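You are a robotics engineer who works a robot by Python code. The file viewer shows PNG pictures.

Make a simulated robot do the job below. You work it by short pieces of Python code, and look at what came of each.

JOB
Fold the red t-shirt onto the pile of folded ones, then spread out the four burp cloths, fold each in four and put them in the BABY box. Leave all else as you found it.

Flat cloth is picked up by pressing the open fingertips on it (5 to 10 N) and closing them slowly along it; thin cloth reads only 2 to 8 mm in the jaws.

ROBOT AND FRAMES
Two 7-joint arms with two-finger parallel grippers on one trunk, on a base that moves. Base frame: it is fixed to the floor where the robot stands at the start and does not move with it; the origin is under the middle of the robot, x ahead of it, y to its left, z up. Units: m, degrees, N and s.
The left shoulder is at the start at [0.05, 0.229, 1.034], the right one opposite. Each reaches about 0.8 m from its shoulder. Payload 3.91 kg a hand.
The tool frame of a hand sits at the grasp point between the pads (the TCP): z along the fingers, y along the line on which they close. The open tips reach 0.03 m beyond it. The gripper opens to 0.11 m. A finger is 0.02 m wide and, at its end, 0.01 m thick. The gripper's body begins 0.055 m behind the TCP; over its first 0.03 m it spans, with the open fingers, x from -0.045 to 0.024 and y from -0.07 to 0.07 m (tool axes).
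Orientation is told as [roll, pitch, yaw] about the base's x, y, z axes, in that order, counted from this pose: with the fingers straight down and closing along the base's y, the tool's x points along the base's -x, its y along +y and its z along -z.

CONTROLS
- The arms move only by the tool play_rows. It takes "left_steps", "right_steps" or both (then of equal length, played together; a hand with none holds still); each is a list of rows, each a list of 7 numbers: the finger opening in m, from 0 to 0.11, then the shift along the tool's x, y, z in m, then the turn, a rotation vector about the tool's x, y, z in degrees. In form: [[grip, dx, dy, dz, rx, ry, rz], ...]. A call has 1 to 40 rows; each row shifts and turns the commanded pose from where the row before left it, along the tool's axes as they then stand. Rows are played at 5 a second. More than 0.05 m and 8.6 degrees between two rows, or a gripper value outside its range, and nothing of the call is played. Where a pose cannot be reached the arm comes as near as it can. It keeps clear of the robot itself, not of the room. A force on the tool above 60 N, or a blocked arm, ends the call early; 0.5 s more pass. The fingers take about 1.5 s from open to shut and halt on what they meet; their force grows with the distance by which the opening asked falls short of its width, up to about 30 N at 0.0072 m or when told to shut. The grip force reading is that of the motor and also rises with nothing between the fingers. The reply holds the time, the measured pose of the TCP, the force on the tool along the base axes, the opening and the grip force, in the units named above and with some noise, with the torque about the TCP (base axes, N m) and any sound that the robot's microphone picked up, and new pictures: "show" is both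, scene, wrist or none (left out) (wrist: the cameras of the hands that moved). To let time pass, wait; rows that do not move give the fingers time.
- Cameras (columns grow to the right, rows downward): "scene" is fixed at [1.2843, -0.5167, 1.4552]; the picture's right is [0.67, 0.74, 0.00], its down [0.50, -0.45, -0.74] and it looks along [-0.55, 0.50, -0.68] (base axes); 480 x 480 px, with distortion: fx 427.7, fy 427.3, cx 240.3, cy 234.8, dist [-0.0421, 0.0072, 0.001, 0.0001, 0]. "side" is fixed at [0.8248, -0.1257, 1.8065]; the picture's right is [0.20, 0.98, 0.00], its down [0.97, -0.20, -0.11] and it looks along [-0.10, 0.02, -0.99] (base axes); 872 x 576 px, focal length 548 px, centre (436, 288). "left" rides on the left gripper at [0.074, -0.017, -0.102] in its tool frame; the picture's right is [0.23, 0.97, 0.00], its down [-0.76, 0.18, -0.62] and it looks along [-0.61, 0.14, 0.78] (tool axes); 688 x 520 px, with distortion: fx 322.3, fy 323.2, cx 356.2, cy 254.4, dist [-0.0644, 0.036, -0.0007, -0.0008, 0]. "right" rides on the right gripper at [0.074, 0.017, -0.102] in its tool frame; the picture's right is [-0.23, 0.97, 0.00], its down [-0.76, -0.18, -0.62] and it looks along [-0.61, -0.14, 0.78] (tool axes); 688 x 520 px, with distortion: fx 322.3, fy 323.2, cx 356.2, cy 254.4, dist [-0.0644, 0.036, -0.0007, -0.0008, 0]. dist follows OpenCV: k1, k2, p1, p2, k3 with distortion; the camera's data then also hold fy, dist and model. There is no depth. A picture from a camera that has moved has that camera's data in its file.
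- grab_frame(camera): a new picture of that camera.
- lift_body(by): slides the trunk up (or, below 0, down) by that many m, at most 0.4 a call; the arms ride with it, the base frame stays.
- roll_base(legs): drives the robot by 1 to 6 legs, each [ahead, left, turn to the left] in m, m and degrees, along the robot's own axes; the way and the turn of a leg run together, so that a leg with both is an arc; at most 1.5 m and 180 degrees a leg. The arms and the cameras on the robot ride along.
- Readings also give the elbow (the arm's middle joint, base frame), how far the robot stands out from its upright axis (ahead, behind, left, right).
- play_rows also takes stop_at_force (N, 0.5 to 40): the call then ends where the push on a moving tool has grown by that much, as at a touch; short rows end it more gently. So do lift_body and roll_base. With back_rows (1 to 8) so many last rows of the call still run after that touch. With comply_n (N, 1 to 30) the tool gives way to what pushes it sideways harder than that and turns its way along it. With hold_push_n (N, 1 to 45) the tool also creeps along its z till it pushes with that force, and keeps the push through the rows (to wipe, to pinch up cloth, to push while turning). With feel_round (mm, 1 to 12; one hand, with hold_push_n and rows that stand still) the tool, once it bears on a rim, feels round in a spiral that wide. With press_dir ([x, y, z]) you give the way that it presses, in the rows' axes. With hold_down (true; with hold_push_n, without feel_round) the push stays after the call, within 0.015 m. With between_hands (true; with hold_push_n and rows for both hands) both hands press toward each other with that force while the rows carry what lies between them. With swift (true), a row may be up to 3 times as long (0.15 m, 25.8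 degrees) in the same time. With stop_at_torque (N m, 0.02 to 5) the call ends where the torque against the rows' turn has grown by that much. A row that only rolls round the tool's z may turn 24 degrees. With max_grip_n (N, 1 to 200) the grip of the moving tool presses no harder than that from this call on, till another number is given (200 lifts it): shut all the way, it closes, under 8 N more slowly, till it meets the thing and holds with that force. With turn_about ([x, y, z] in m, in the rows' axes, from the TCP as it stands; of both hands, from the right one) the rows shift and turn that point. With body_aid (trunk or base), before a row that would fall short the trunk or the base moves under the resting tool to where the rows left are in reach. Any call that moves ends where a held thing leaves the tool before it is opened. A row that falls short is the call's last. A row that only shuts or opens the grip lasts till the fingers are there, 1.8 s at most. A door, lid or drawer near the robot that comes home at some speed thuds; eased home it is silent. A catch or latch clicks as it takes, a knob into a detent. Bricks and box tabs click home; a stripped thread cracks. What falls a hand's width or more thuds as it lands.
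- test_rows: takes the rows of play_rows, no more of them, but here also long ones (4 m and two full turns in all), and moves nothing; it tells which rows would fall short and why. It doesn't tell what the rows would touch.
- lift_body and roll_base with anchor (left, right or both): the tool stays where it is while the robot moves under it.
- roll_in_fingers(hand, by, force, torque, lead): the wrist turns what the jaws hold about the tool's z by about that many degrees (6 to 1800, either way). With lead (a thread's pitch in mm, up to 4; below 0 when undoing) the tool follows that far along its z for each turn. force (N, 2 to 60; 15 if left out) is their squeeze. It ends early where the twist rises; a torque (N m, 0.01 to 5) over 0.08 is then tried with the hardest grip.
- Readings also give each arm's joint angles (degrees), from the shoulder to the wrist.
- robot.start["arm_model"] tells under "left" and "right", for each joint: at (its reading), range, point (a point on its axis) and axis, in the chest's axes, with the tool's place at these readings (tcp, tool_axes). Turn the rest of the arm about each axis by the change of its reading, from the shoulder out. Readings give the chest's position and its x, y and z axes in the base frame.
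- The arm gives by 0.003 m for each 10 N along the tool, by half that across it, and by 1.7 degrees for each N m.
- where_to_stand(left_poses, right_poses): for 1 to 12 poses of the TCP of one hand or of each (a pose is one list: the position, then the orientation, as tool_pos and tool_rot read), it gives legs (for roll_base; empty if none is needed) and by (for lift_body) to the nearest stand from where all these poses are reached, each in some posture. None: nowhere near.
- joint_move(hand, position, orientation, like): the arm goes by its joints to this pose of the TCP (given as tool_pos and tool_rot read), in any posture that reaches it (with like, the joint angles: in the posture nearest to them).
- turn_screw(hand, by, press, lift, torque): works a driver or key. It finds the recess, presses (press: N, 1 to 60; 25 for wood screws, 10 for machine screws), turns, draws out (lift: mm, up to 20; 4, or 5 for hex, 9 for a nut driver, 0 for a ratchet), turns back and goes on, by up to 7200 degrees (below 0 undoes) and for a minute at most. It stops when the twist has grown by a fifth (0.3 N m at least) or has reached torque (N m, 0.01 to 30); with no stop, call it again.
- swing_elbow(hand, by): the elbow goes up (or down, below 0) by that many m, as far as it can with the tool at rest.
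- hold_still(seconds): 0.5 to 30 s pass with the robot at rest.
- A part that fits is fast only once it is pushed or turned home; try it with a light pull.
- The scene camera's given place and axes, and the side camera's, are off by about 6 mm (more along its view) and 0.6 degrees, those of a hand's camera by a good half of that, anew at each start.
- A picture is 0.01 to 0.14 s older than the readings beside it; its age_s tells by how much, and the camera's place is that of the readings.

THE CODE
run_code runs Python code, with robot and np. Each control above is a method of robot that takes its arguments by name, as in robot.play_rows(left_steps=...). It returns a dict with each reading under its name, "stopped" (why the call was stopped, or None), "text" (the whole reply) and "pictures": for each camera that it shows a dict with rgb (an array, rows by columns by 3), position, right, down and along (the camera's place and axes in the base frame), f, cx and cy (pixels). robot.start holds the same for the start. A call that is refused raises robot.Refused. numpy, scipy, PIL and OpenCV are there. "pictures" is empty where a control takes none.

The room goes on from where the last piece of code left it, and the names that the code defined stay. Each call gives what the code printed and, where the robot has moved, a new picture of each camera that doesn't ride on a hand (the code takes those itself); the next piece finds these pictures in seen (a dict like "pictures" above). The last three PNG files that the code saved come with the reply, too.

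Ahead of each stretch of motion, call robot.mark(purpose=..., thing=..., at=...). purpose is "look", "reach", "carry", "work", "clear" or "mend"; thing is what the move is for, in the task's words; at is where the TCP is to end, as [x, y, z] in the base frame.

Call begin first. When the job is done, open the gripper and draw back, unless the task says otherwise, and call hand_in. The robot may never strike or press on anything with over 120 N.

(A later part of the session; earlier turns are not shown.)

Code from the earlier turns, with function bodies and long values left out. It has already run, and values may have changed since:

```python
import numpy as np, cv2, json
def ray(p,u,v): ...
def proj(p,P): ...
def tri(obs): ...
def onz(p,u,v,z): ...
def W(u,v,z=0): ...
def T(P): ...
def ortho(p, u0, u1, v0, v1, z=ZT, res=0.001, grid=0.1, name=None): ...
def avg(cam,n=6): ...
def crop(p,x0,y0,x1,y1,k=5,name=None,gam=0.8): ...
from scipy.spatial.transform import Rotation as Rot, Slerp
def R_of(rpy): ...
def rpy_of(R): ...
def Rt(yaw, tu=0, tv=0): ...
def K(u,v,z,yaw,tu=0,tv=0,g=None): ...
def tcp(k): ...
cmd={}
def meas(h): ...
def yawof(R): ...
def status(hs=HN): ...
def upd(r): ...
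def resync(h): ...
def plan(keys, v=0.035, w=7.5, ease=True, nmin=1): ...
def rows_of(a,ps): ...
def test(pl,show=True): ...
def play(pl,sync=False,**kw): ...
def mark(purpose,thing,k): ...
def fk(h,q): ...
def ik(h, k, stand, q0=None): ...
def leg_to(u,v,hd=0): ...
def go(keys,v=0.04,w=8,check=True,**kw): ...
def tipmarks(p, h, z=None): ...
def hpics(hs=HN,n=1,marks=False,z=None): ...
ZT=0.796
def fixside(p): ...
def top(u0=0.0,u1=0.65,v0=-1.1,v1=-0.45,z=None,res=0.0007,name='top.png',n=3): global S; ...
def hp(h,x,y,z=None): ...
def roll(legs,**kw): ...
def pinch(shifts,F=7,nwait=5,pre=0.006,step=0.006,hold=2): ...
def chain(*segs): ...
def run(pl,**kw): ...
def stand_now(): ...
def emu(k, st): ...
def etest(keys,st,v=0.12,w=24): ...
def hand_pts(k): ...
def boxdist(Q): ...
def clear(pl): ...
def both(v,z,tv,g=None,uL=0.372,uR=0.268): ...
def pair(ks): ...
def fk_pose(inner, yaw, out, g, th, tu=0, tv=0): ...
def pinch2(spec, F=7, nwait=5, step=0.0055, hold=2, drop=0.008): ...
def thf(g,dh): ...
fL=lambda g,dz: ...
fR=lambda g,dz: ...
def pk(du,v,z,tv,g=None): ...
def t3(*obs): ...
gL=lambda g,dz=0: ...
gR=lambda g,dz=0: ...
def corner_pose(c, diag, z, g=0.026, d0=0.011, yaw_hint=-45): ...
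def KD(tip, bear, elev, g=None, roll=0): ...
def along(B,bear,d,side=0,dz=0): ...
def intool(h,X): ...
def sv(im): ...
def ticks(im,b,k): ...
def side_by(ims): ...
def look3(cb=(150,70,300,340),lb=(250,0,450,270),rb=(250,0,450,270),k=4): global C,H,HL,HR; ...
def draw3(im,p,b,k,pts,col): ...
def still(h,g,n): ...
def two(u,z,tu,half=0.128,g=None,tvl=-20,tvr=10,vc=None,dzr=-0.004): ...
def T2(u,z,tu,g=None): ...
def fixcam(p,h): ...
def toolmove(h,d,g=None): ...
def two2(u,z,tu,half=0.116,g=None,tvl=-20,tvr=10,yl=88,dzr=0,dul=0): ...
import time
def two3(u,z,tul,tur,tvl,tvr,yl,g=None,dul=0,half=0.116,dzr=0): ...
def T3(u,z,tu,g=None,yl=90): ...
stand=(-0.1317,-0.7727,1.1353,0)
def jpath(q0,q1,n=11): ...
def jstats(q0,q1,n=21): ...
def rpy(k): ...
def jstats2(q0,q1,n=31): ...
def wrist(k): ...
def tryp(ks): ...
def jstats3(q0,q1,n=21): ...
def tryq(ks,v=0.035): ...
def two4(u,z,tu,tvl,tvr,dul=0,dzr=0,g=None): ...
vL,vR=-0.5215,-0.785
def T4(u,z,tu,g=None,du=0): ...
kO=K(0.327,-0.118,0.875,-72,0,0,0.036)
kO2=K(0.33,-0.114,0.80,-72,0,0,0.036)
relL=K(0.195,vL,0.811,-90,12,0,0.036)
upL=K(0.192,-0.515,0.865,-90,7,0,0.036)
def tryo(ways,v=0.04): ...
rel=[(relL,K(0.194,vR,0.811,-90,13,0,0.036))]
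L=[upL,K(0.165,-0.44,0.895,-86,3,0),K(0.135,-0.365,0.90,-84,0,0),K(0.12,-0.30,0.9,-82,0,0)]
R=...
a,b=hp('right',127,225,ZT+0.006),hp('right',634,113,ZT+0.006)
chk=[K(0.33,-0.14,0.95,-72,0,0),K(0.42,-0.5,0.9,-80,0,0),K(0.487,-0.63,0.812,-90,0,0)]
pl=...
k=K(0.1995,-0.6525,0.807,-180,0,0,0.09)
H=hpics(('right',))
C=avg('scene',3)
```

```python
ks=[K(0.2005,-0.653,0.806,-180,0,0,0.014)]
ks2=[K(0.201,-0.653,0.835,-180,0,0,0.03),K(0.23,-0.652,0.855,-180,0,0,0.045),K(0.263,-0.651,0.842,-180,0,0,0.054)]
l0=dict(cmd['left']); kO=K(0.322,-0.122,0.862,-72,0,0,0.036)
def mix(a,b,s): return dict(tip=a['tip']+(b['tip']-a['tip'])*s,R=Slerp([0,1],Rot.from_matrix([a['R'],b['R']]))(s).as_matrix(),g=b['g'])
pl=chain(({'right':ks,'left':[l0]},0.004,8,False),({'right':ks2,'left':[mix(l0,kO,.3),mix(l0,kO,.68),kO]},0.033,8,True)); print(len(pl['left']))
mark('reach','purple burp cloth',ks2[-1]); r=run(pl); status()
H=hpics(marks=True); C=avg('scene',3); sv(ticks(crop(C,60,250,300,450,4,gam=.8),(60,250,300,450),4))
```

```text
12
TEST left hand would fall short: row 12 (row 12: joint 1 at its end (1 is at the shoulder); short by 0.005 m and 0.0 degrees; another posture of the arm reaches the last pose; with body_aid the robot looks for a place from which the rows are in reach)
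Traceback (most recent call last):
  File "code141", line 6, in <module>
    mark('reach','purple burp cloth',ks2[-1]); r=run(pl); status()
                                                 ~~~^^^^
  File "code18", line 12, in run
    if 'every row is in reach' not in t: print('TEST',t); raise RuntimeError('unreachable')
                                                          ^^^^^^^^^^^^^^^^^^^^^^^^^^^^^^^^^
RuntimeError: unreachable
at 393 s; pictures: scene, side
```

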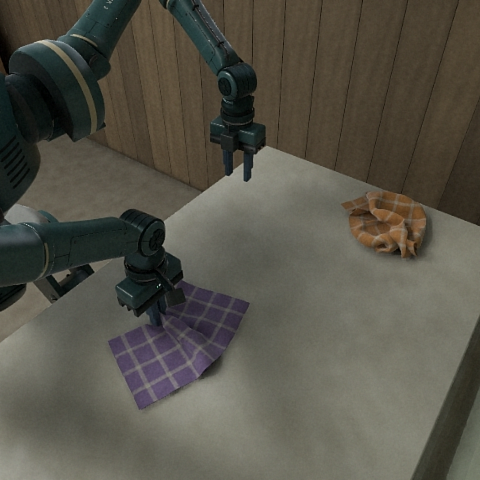

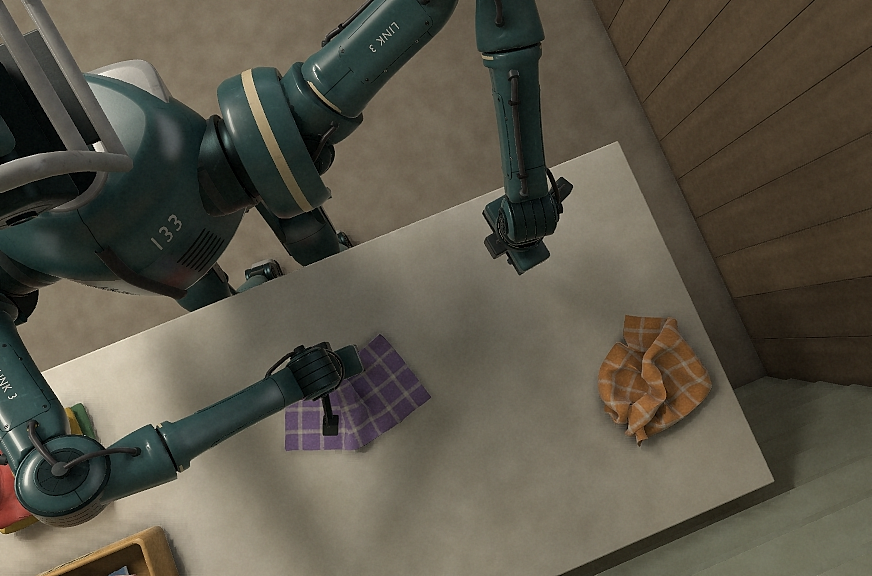

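```python
pl=chain(({'right':ks},0.004,8,False),({'right':ks2},0.025,8,True)); print(len(pl['right']))
mark('reach','purple burp cloth',ks2[-1]); r=run(pl); status()
H=hpics(('right',),marks=True); C=avg('scene',3); sv(ticks(crop(C,60,250,300,450,4,gam=.8),(60,250,300,450),4)); top(0.05,0.45,-0.85,-0.45,res=0.0005)
```

```text
8
left tip [ 0.1195 -0.2997  0.8997] yaw -82 dir [ 0. -0. -1.] err mm [-0.5  0.2 -0.3] F [0.8, -0.5, -0.1] gap 0.0361 gf 0.0 q [17.5, 125.8, -47.4, 125.1, 108.3, -51.6, -73.8] elb [-0.12 -0.28  1.3 ]
right tip [ 0.2631 -0.6518  0.8416] yaw 180 dir [-0. -0. -1.] err mm [ 0.3 -0.8 -0.4] F [-0.3, 0.1, 0.3] gap 0.0524 gf 0.1 q [99.3, -10.8, -114.5, 78.5, -74.5, 66.8, 84.3] elb [ 0.22 -0.93  1.18]
t 394.8 stopped None chest [-0.1318 -0.7725  1.1353]
at 395 s; pictures: scene, side, hands.png, p51.png, top.png
```

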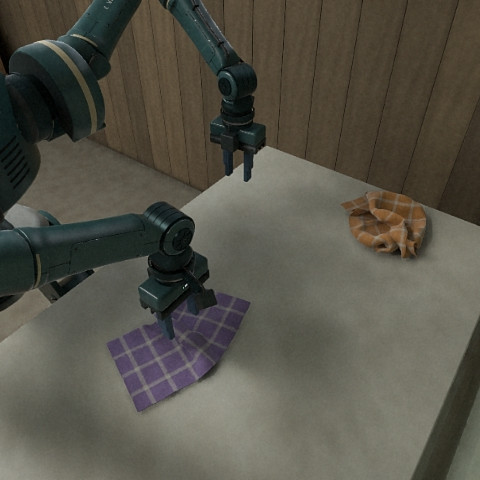

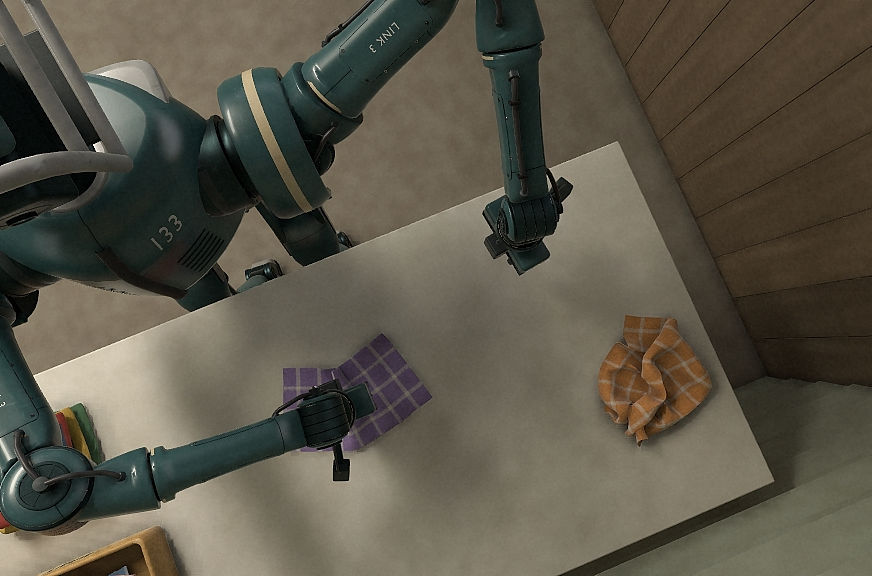

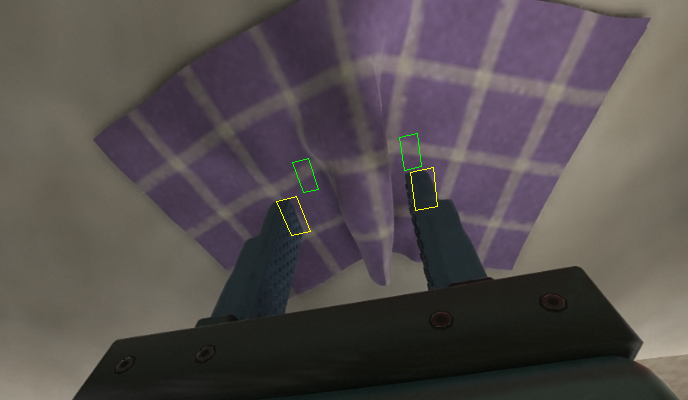

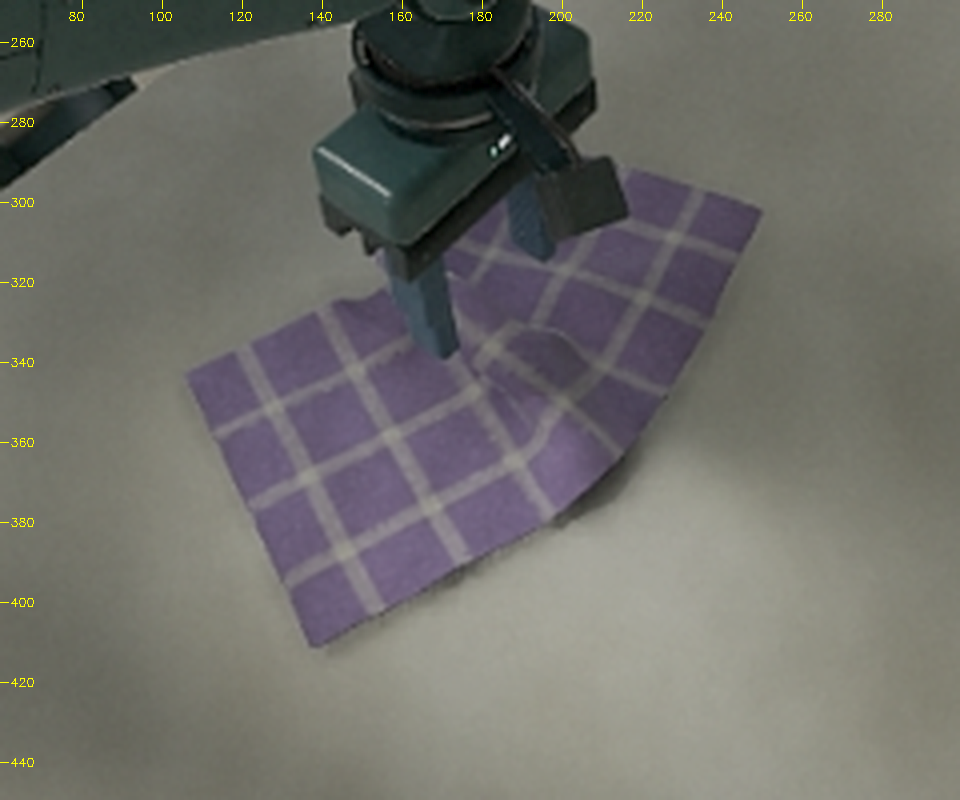

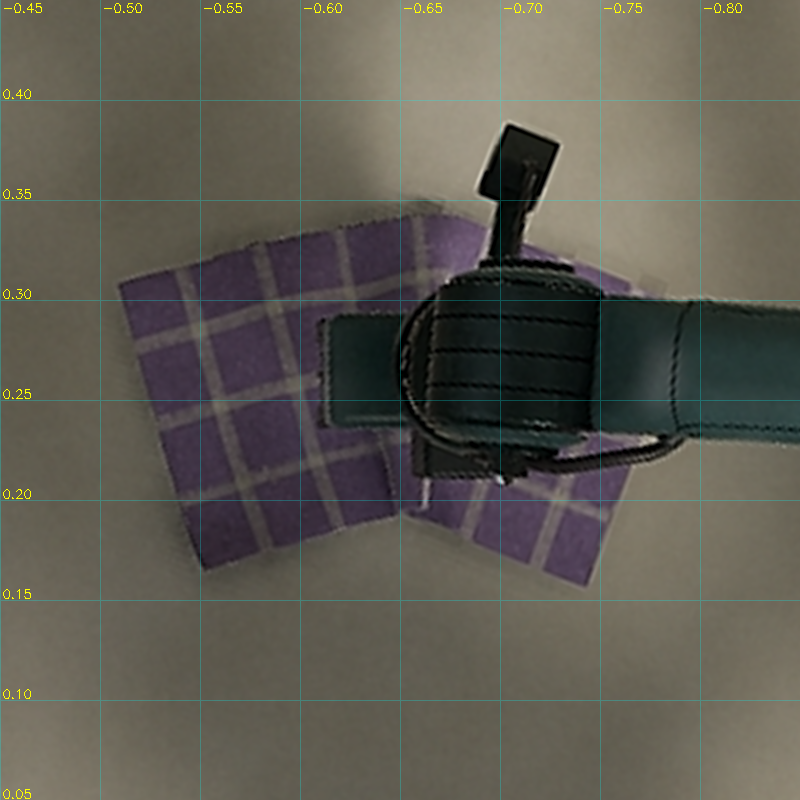

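```python
k=K(0.265,-0.6505,0.8033,-180,0,0,0.052)
pl=plan({'right':[k]},0.018,8)
gs=(0.044,0.036,0.028,0.02,0.012,0.004,0.0)
for i,g in enumerate(gs): pl['right'].append(K(0.265,-0.6505,0.8033+0.00015*(i+1),-180,0,0,g))
pl['right'].append(dict(pl['right'][-1]))
mark('reach','purple burp cloth',k); r=run(pl); status()
H=hpics(('right',)); C=avg('scene',3); sv(ticks(crop(C,60,250,300,450,4,gam=.8),(60,250,300,450),4))
```

```text
left tip [ 0.1195 -0.2997  0.8996] yaw -82 dir [ 0. -0. -1.] err mm [-0.5  0.2 -0.4] F [0.8, -0.4, -0.2] gap 0.0361 gf 0.0 q [17.5, 125.8, -47.4, 125.1, 108.3, -51.6, -73.8] elb [-0.12 -0.28  1.3 ]
right tip [ 0.264  -0.6505  0.8035] yaw 180 dir [-0. -0. -1.] err mm [-1.  -0.2 -0.8] F [-0.2, 0.1, 1.3] gap 0.0049 gf 8.3 q [95.0, -12.4, -117.6, 75.8, -77.0, 63.9, 84.1] elb [ 0.22 -0.92  1.15]
t 403.7 stopped None chest [-0.1318 -0.7725  1.1353]
at 404 s; pictures: scene, side, hands.png, p52.png
```

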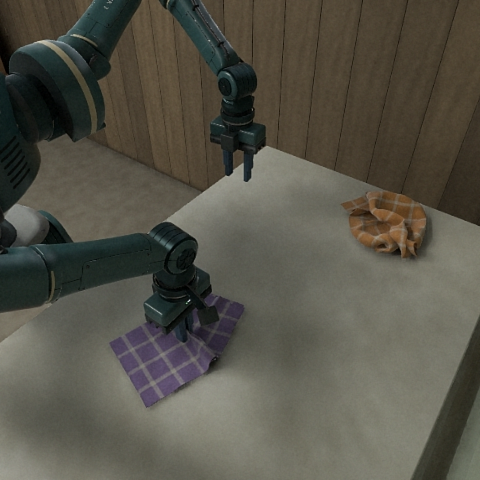

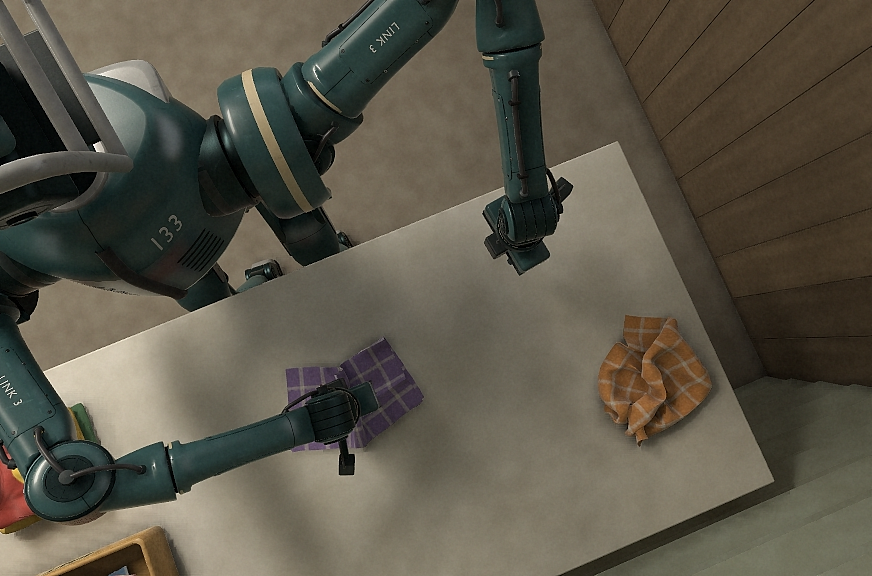

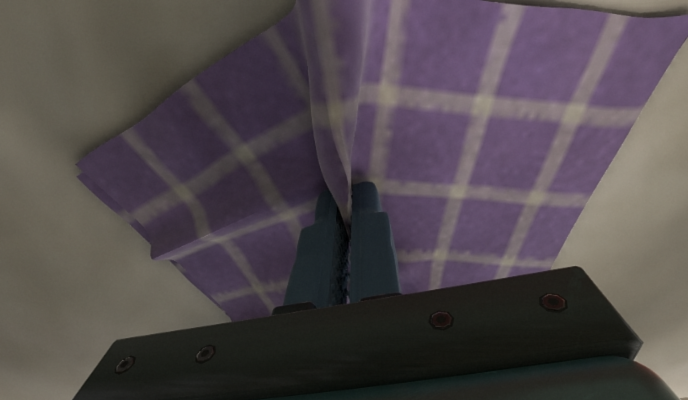

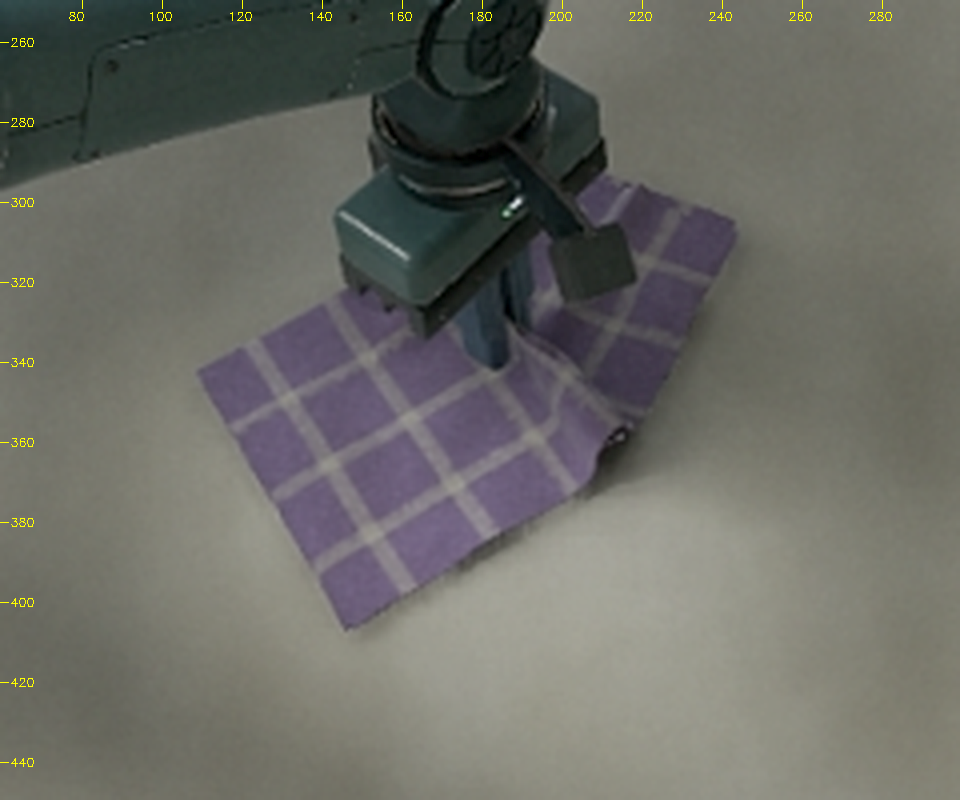

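```python
ks=[K(0.265,-0.6505,0.812,-180,0,0)]; ks2=[K(0.265,-0.651,0.865,-180,0,0),K(0.268,-0.657,0.93,-180,0,0),K(0.278,-0.68,0.985,-180,0,0)]
pl=chain(({'right':ks},0.005,8,False),({'right':ks2},0.028,8,True))
mark('work','purple burp cloth',ks2[-1]); r=run(pl); status(); time.sleep(1)
H=hpics(('right',)); C=avg('scene',3); sv(ticks(crop(C,60,180,300,420,4,gam=.8),(60,180,300,420),4))
```

```text
left tip [ 0.1195 -0.2997  0.8996] yaw -82 dir [ 0. -0. -1.] err mm [-0.5  0.2 -0.4] F [0.9, -0.2, -0.1] gap 0.0361 gf 0.1 q [17.5, 125.8, -47.4, 125.1, 108.3, -51.6, -73.8] elb [-0.12 -0.28  1.3 ]
right tip [ 0.2768 -0.6792  0.9842] yaw 180 dir [-0.  0. -1.] err mm [-1.3  0.5 -0.8] F [-0.4, 0.4, -0.1] gap 0.0046 gf 8.2 q [112.1, -2.5, -103.2, 81.8, -65.5, 80.1, 79.7] elb [ 0.21 -0.97  1.25]
t 406.1 stopped None chest [-0.1317 -0.7725  1.1353]
at 408 s; pictures: scene, side, hands.png, p53.png
```

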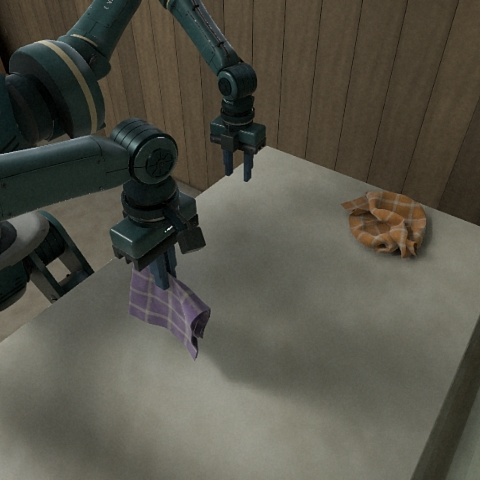

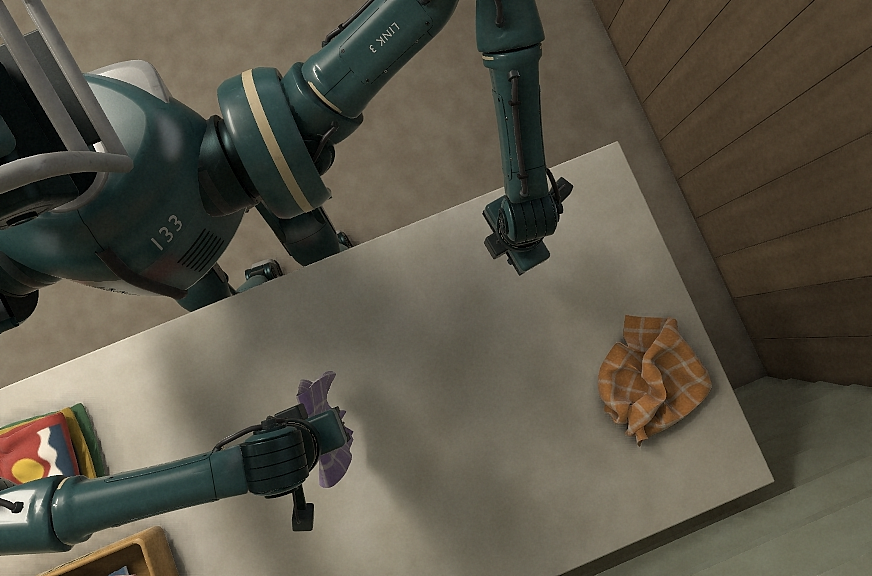

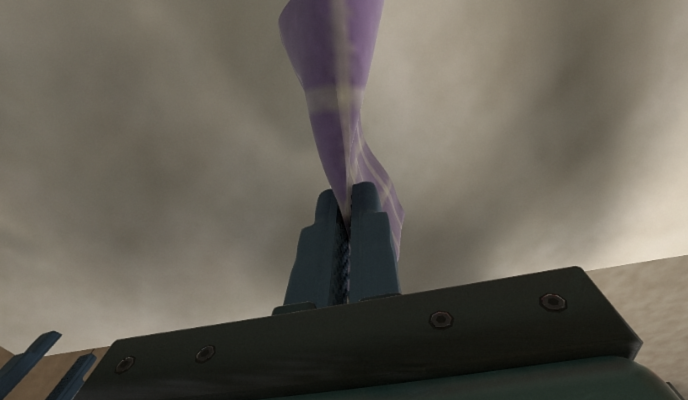

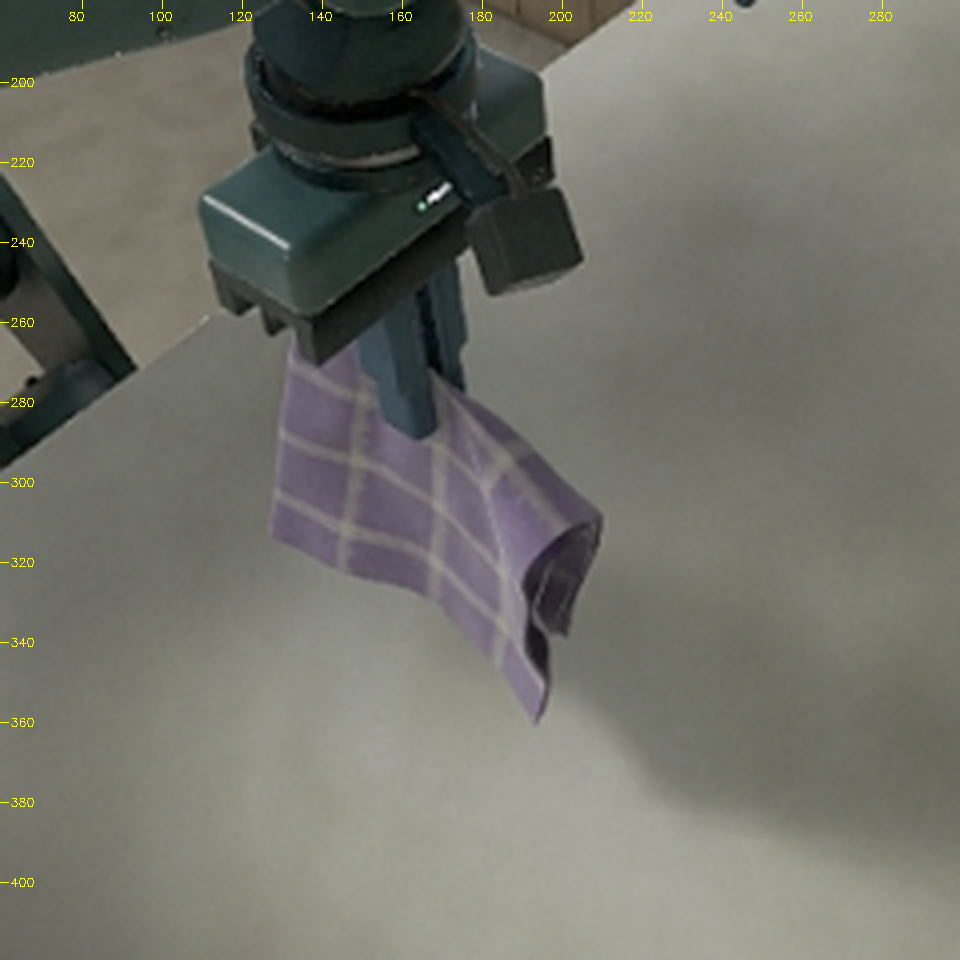

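```python
ks=[K(0.32,-0.80,1.035,-180,1,-2),K(0.40,-1.05,1.048,-180,2,-8),K(0.446,-1.23,1.035,-180,3,-12),K(0.449,-1.26,1.01,-180,3,-14)]
pl=plan({'right':ks},0.04,8); print(clear(pl))
mark('carry','purple burp cloth',ks[-1]); r=run(pl); status()
time.sleep(1.0)
H={'right':fixcam(avg('right',2),'right')}; sv(ticks(crop(H['right'],60,0,500,330,3,gam=.8),(60,0,500,330),3)); HRa=H['right']
```

```text
{'right': (np.float64(0.166), np.float64(0.277))}
left tip [ 0.1195 -0.2997  0.8997] yaw -82 dir [ 0. -0. -1.] err mm [-0.5  0.2 -0.3] F [0.6, -0.5, 0.0] gap 0.0361 gf 0.0 q [17.4, 125.7, -47.5, 125.1, 108.2, -51.5, -73.8] elb [-0.12 -0.28  1.3 ]
right tip [ 0.4467 -1.2602  1.0109] yaw -180 dir [ 0.05 -0.24 -0.97] err mm [-2.2 -0.6  0.9] F [-0.8, 0.2, -0.6] gap 0.0046 gf 7.8 q [111.9, 45.3, -116.7, 52.8, -85.6, 89.0, 4.2] elb [ 0.14 -1.21  1.21]
t 411.7 stopped None chest [-0.1318 -0.7726  1.136 ]
at 413 s; pictures: scene, side, p54.png
```

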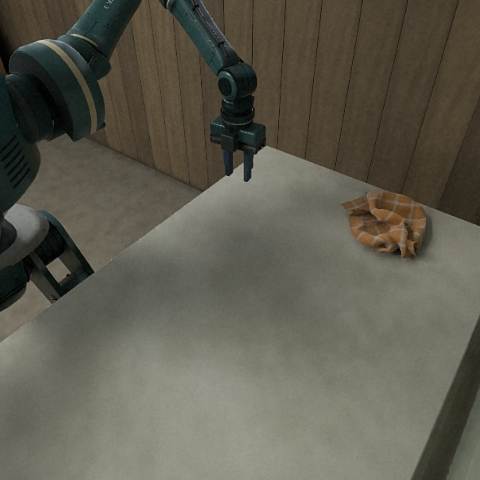

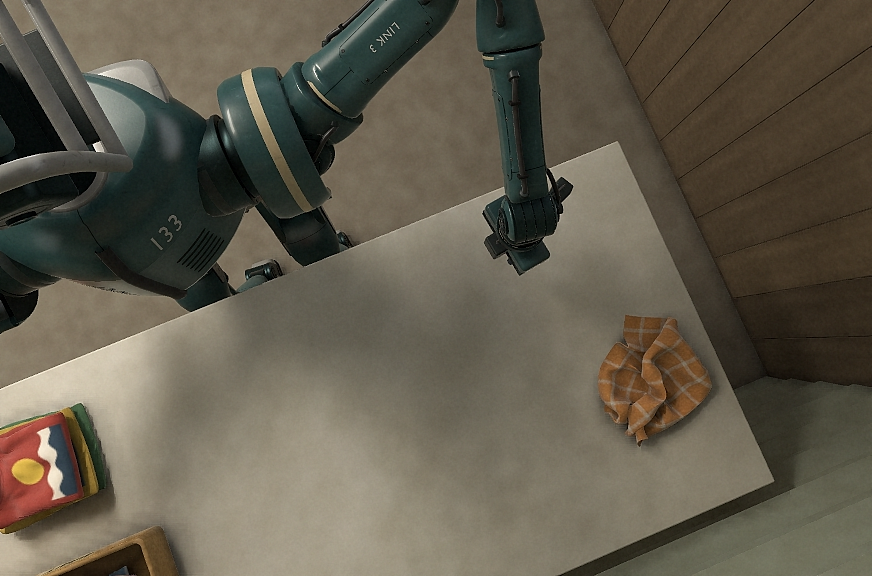

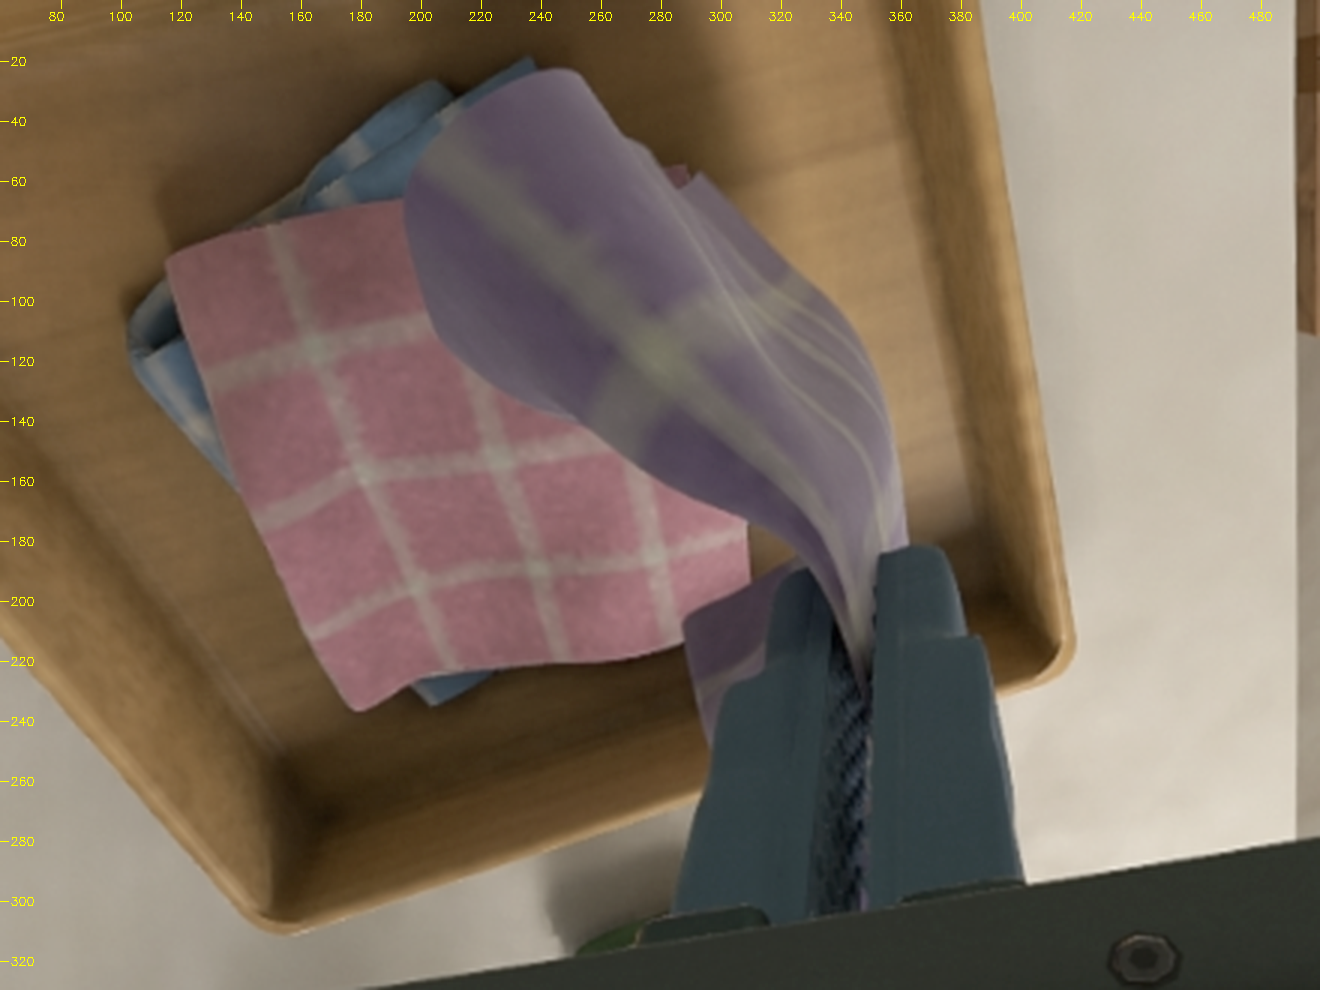

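```python
ks=[K(.449,-1.257,.968,-180,3,-16),K(.449,-1.225,.943,-180,3,-19),K(.449,-1.178,.897,-180,2,-20),K(.449,-1.134,.847,-180,1,-20)]
pl=plan({'right':ks},0.024,8); print(clear(pl))
mark('carry','purple burp cloth',ks[-1]); r=run(pl); status()
H={'right':fixcam(avg('right',2),'right')}; sv(ticks(crop(H['right'],150,0,688,330,3,gam=.8),(150,0,688,330),3))
```

```text
{'right': (np.float64(0.043), np.float64(0.106))}
left tip [ 0.1195 -0.2997  0.8996] yaw -82 dir [ 0. -0. -1.] err mm [-0.5  0.2 -0.4] F [0.9, -0.4, -0.1] gap 0.0361 gf 0.0 q [17.5, 125.8, -47.4, 125.1, 108.3, -51.6, -73.8] elb [-0.12 -0.28  1.3 ]
right tip [ 0.446  -1.1343  0.8475] yaw -180 dir [ 0.01 -0.35 -0.94] err mm [-2.9 -0.8  0.5] F [-0.6, 0.0, -0.4] gap 0.0046 gf 7.7 q [97.4, 34.7, -121.3, 65.8, -91.3, 77.4, 31.6] elb [ 0.18 -1.16  1.16]
t 415.9 stopped None chest [-0.1318 -0.7725  1.1355]
at 416 s; pictures: scene, side, p55.png
```

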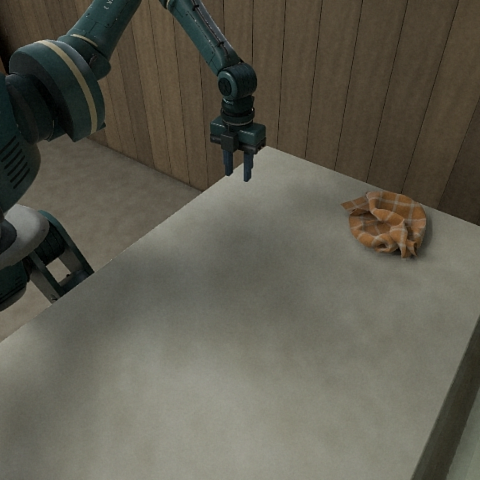

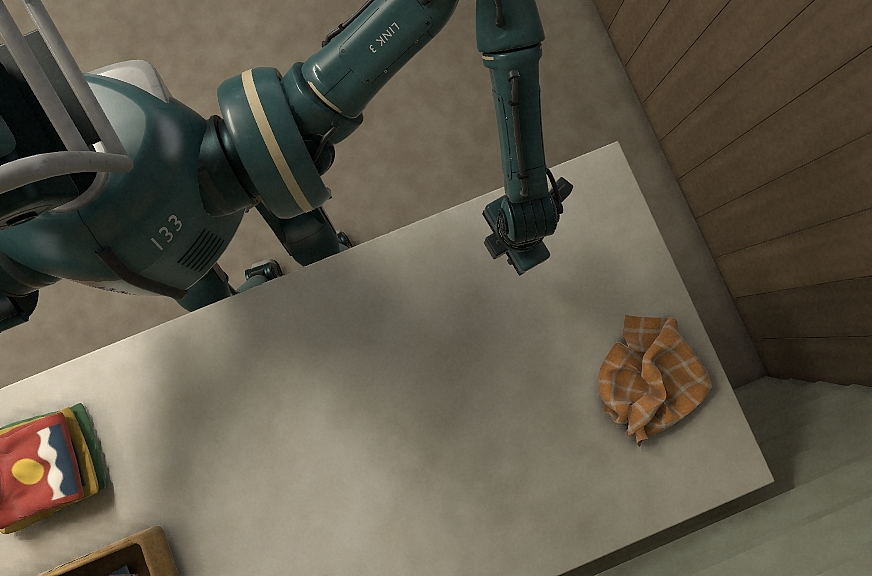

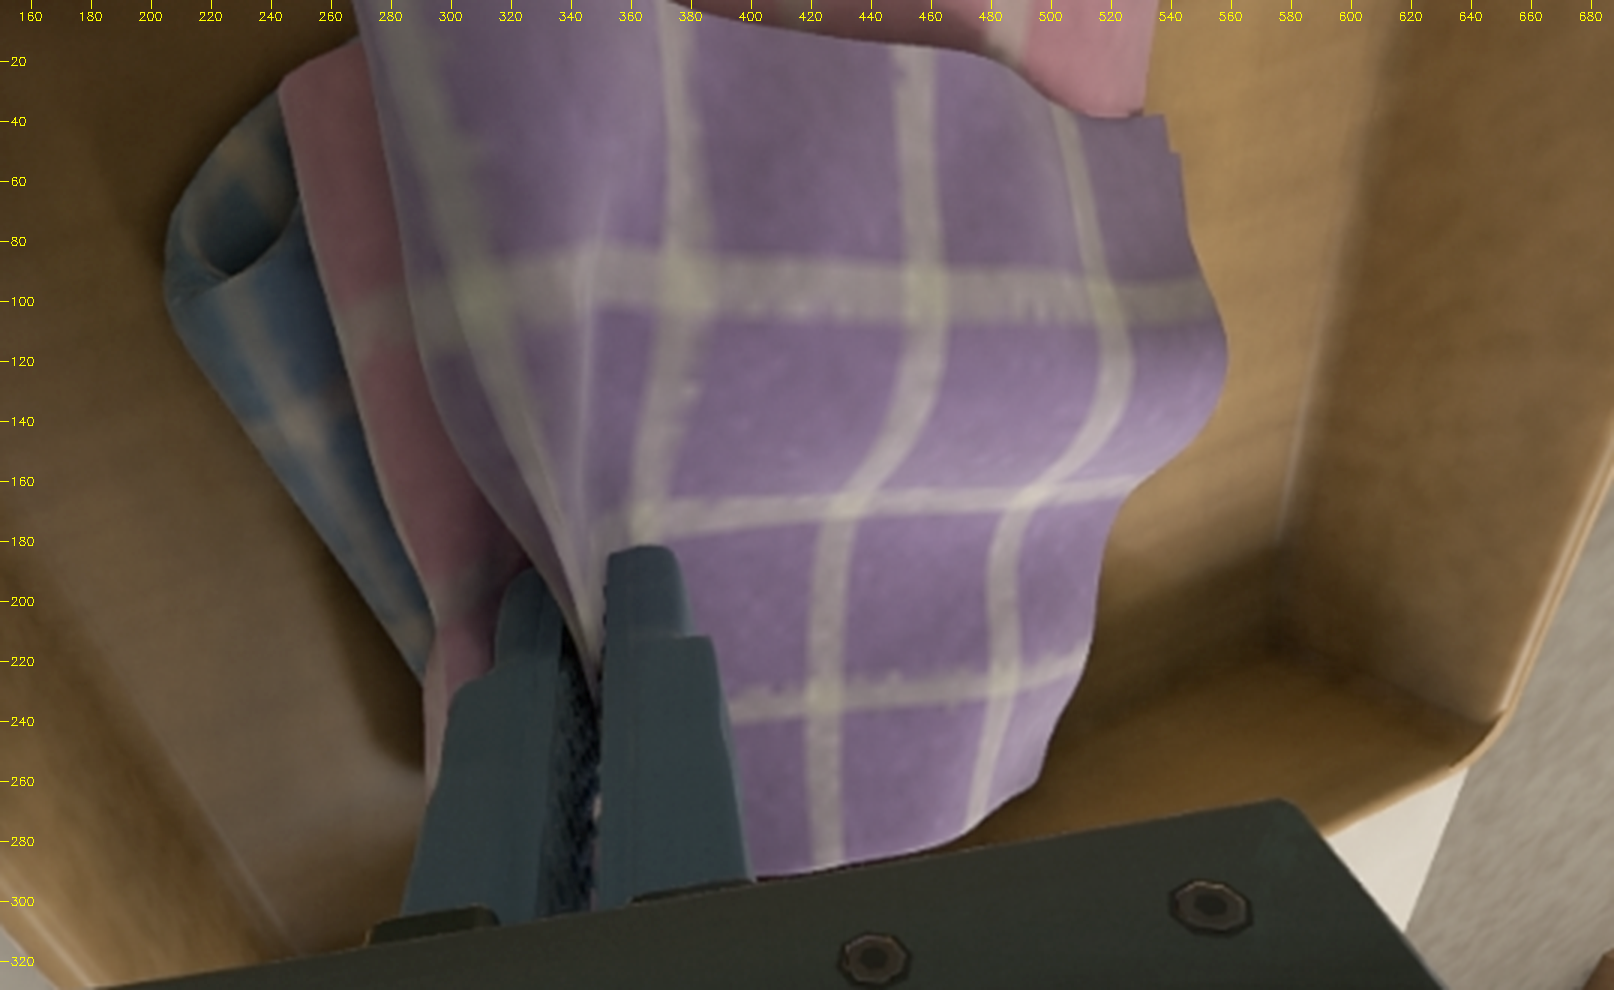

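```python
dr=[K(.447,-1.122,.845,-180,1,-20)]
rel=[K(.447,-1.112,.845,-180,1,-20,0.028)]
up=[K(.447,-1.099,.856,-180,1,-19,0.03),K(.446,-1.097,.90,-176,2,-16,0.034),K(.44,-1.09,.96,-150,4,-12,0.036),K(0.43,-1.07,1.01,-115,5,-8,0.036)]
pl=chain(({'right':dr},0.007,8,False),({'right':rel},0.006,8,False),({'right':up},0.03,8,True)); print(clear(pl))
mark('clear','purple burp cloth',up[-1]); r=run(pl); status()
H={'right':fixcam(avg('right',3),'right')}; HRb=H['right']
sv(ticks(crop(HRb,270,20,530,260,5,gam=.8),(270,20,530,260),5))
ortho(HRb,0.3,0.62,-1.37,-1.0,0.838,0.0004,0.05,'box.png')
```

```text
{'right': (np.float64(0.021), np.float64(0.104))}
left tip [ 0.1195 -0.2997  0.8996] yaw -82 dir [ 0. -0. -1.] err mm [-0.5  0.2 -0.4] F [0.5, -0.2, -0.2] gap 0.0361 gf 0.0 q [17.6, 125.8, -47.4, 125.1, 108.4, -51.7, -73.9] elb [-0.12 -0.28  1.3 ]
right tip [ 0.4281 -1.0697  1.011 ] yaw -116 dir [ 0.08 -0.15 -0.99] err mm [-1.9 -0.1  1. ] F [-0.5, 0.0, -0.1] gap 0.0353 gf 0.0 q [113.2, 40.2, -110.7, 77.0, -81.2, 89.8, -31.3] elb [ 0.15 -1.19  1.23]
t 419.6 stopped None chest [-0.1317 -0.7727  1.1349]
at 420 s; pictures: scene, side, p56.png, box.png
```

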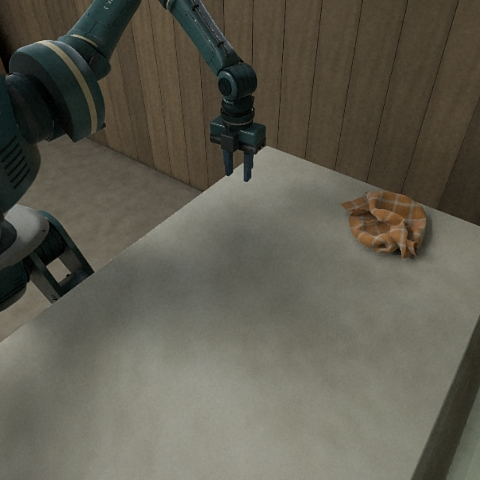

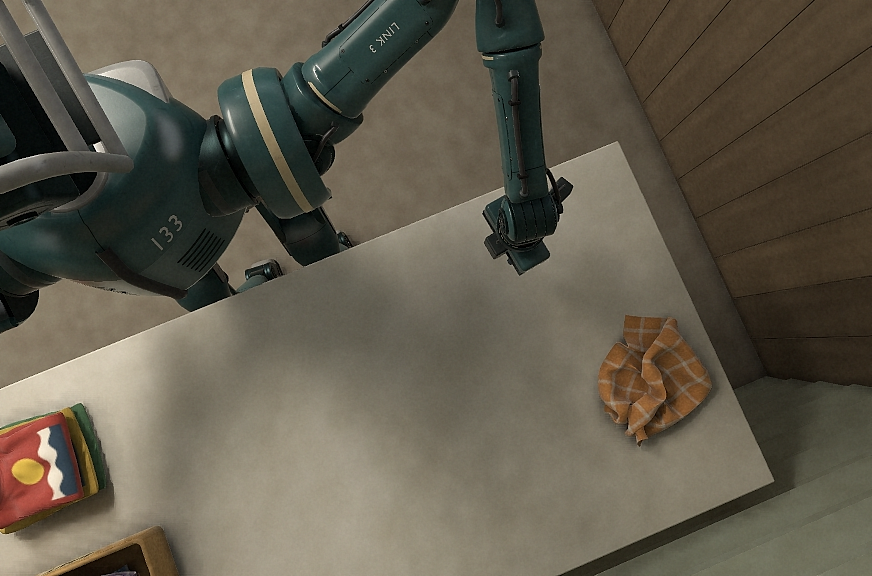

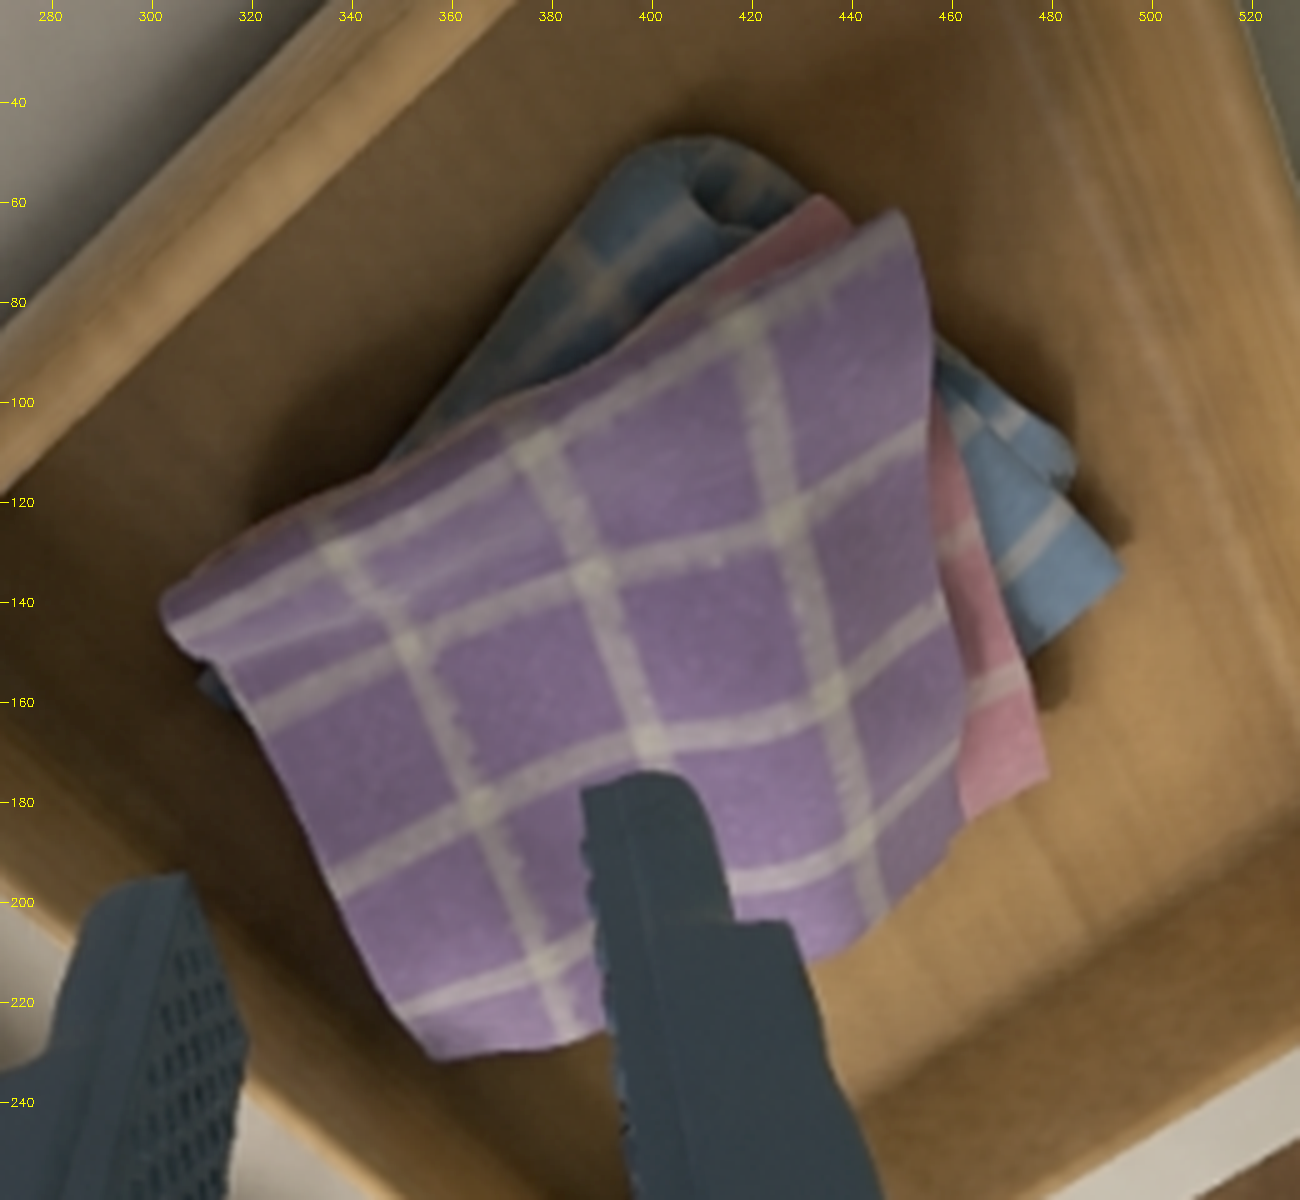

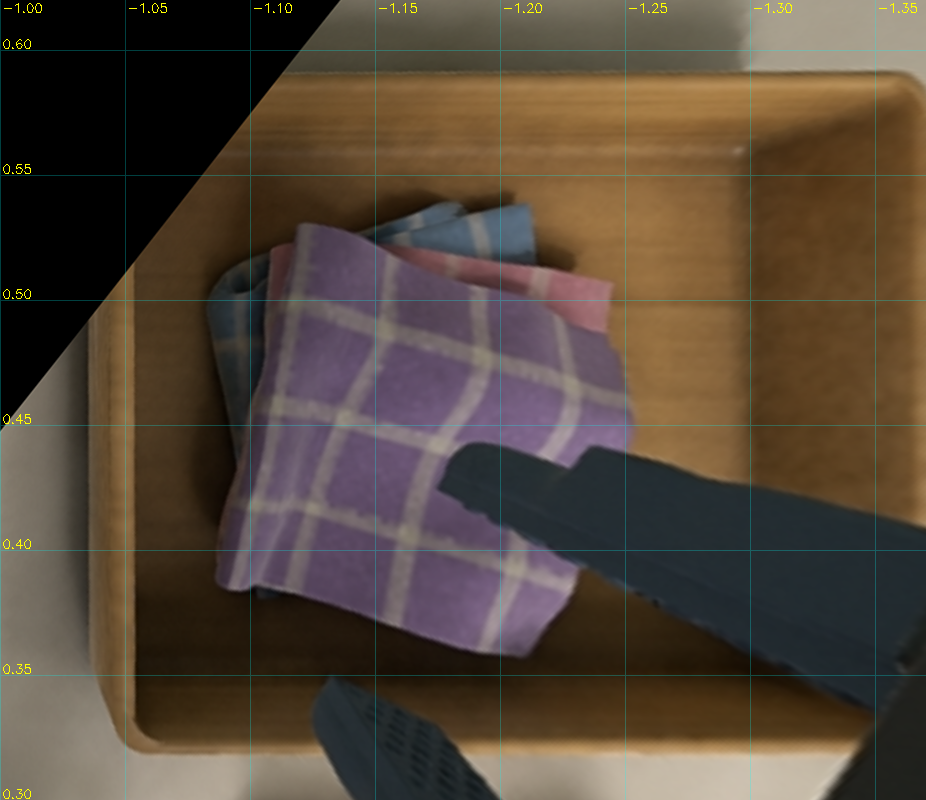

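```python
kO=K(0.323,-0.117,0.842,-72,0,0,0.036)
ks=[K(0.22,-0.21,0.895,-77,0,0,0.036),K(0.305,-0.13,0.87,-73,0,0),kO]
pl=plan({'left':ks},0.035,8); print(len(pl['left'])); t=test(pl)
print([np.round(x,1) for x in ik('left',kO,stand,[-64,130,30,25,100,-65,-90])[:3]])
if 'every row is in reach' in t['text']:
    mark('reach','orange burp cloth',kO); r=play(pl); status()
    H['left']=fixcam(avg('left',2),'left'); p=dict(H['left']); p['rgb']=tipmarks(H['left'],'left')
    sv(ticks(crop(p,200,0,560,330,4,gam=.8),(200,0,560,330),4))
```

```text
10
TEST every row is in reach
[array([ -64. ,  127.6,    0. ,   48.8,  156.2,  -56.7, -109. ]), np.float64(10.5), np.float64(3.3)]
left tip [ 0.3222 -0.1169  0.8414] yaw -72 dir [-0.01 -0.01 -1.  ] err mm [-0.8 -0.1 -0.6] F [0.6, -0.3, -0.1] gap 0.0361 gf 0.0 q [59.2, 57.8, -34.3, 34.7, 57.6, -92.8, -103.7] elb [ 0.08 -0.29  1.06]
right tip [ 0.4282 -1.0697  1.0107] yaw -116 dir [ 0.08 -0.15 -0.99] err mm [-1.9 -0.1  0.7] F [-0.4, 0.2, -0.4] gap 0.0353 gf 0.0 q [113.2, 40.2, -110.7, 77.0, -81.3, 89.8, -31.2] elb [ 0.15 -1.19  1.23]
t 422.5 stopped None chest [-0.1316 -0.7726  1.1352]
at 422 s; pictures: scene, side, p57.png
```

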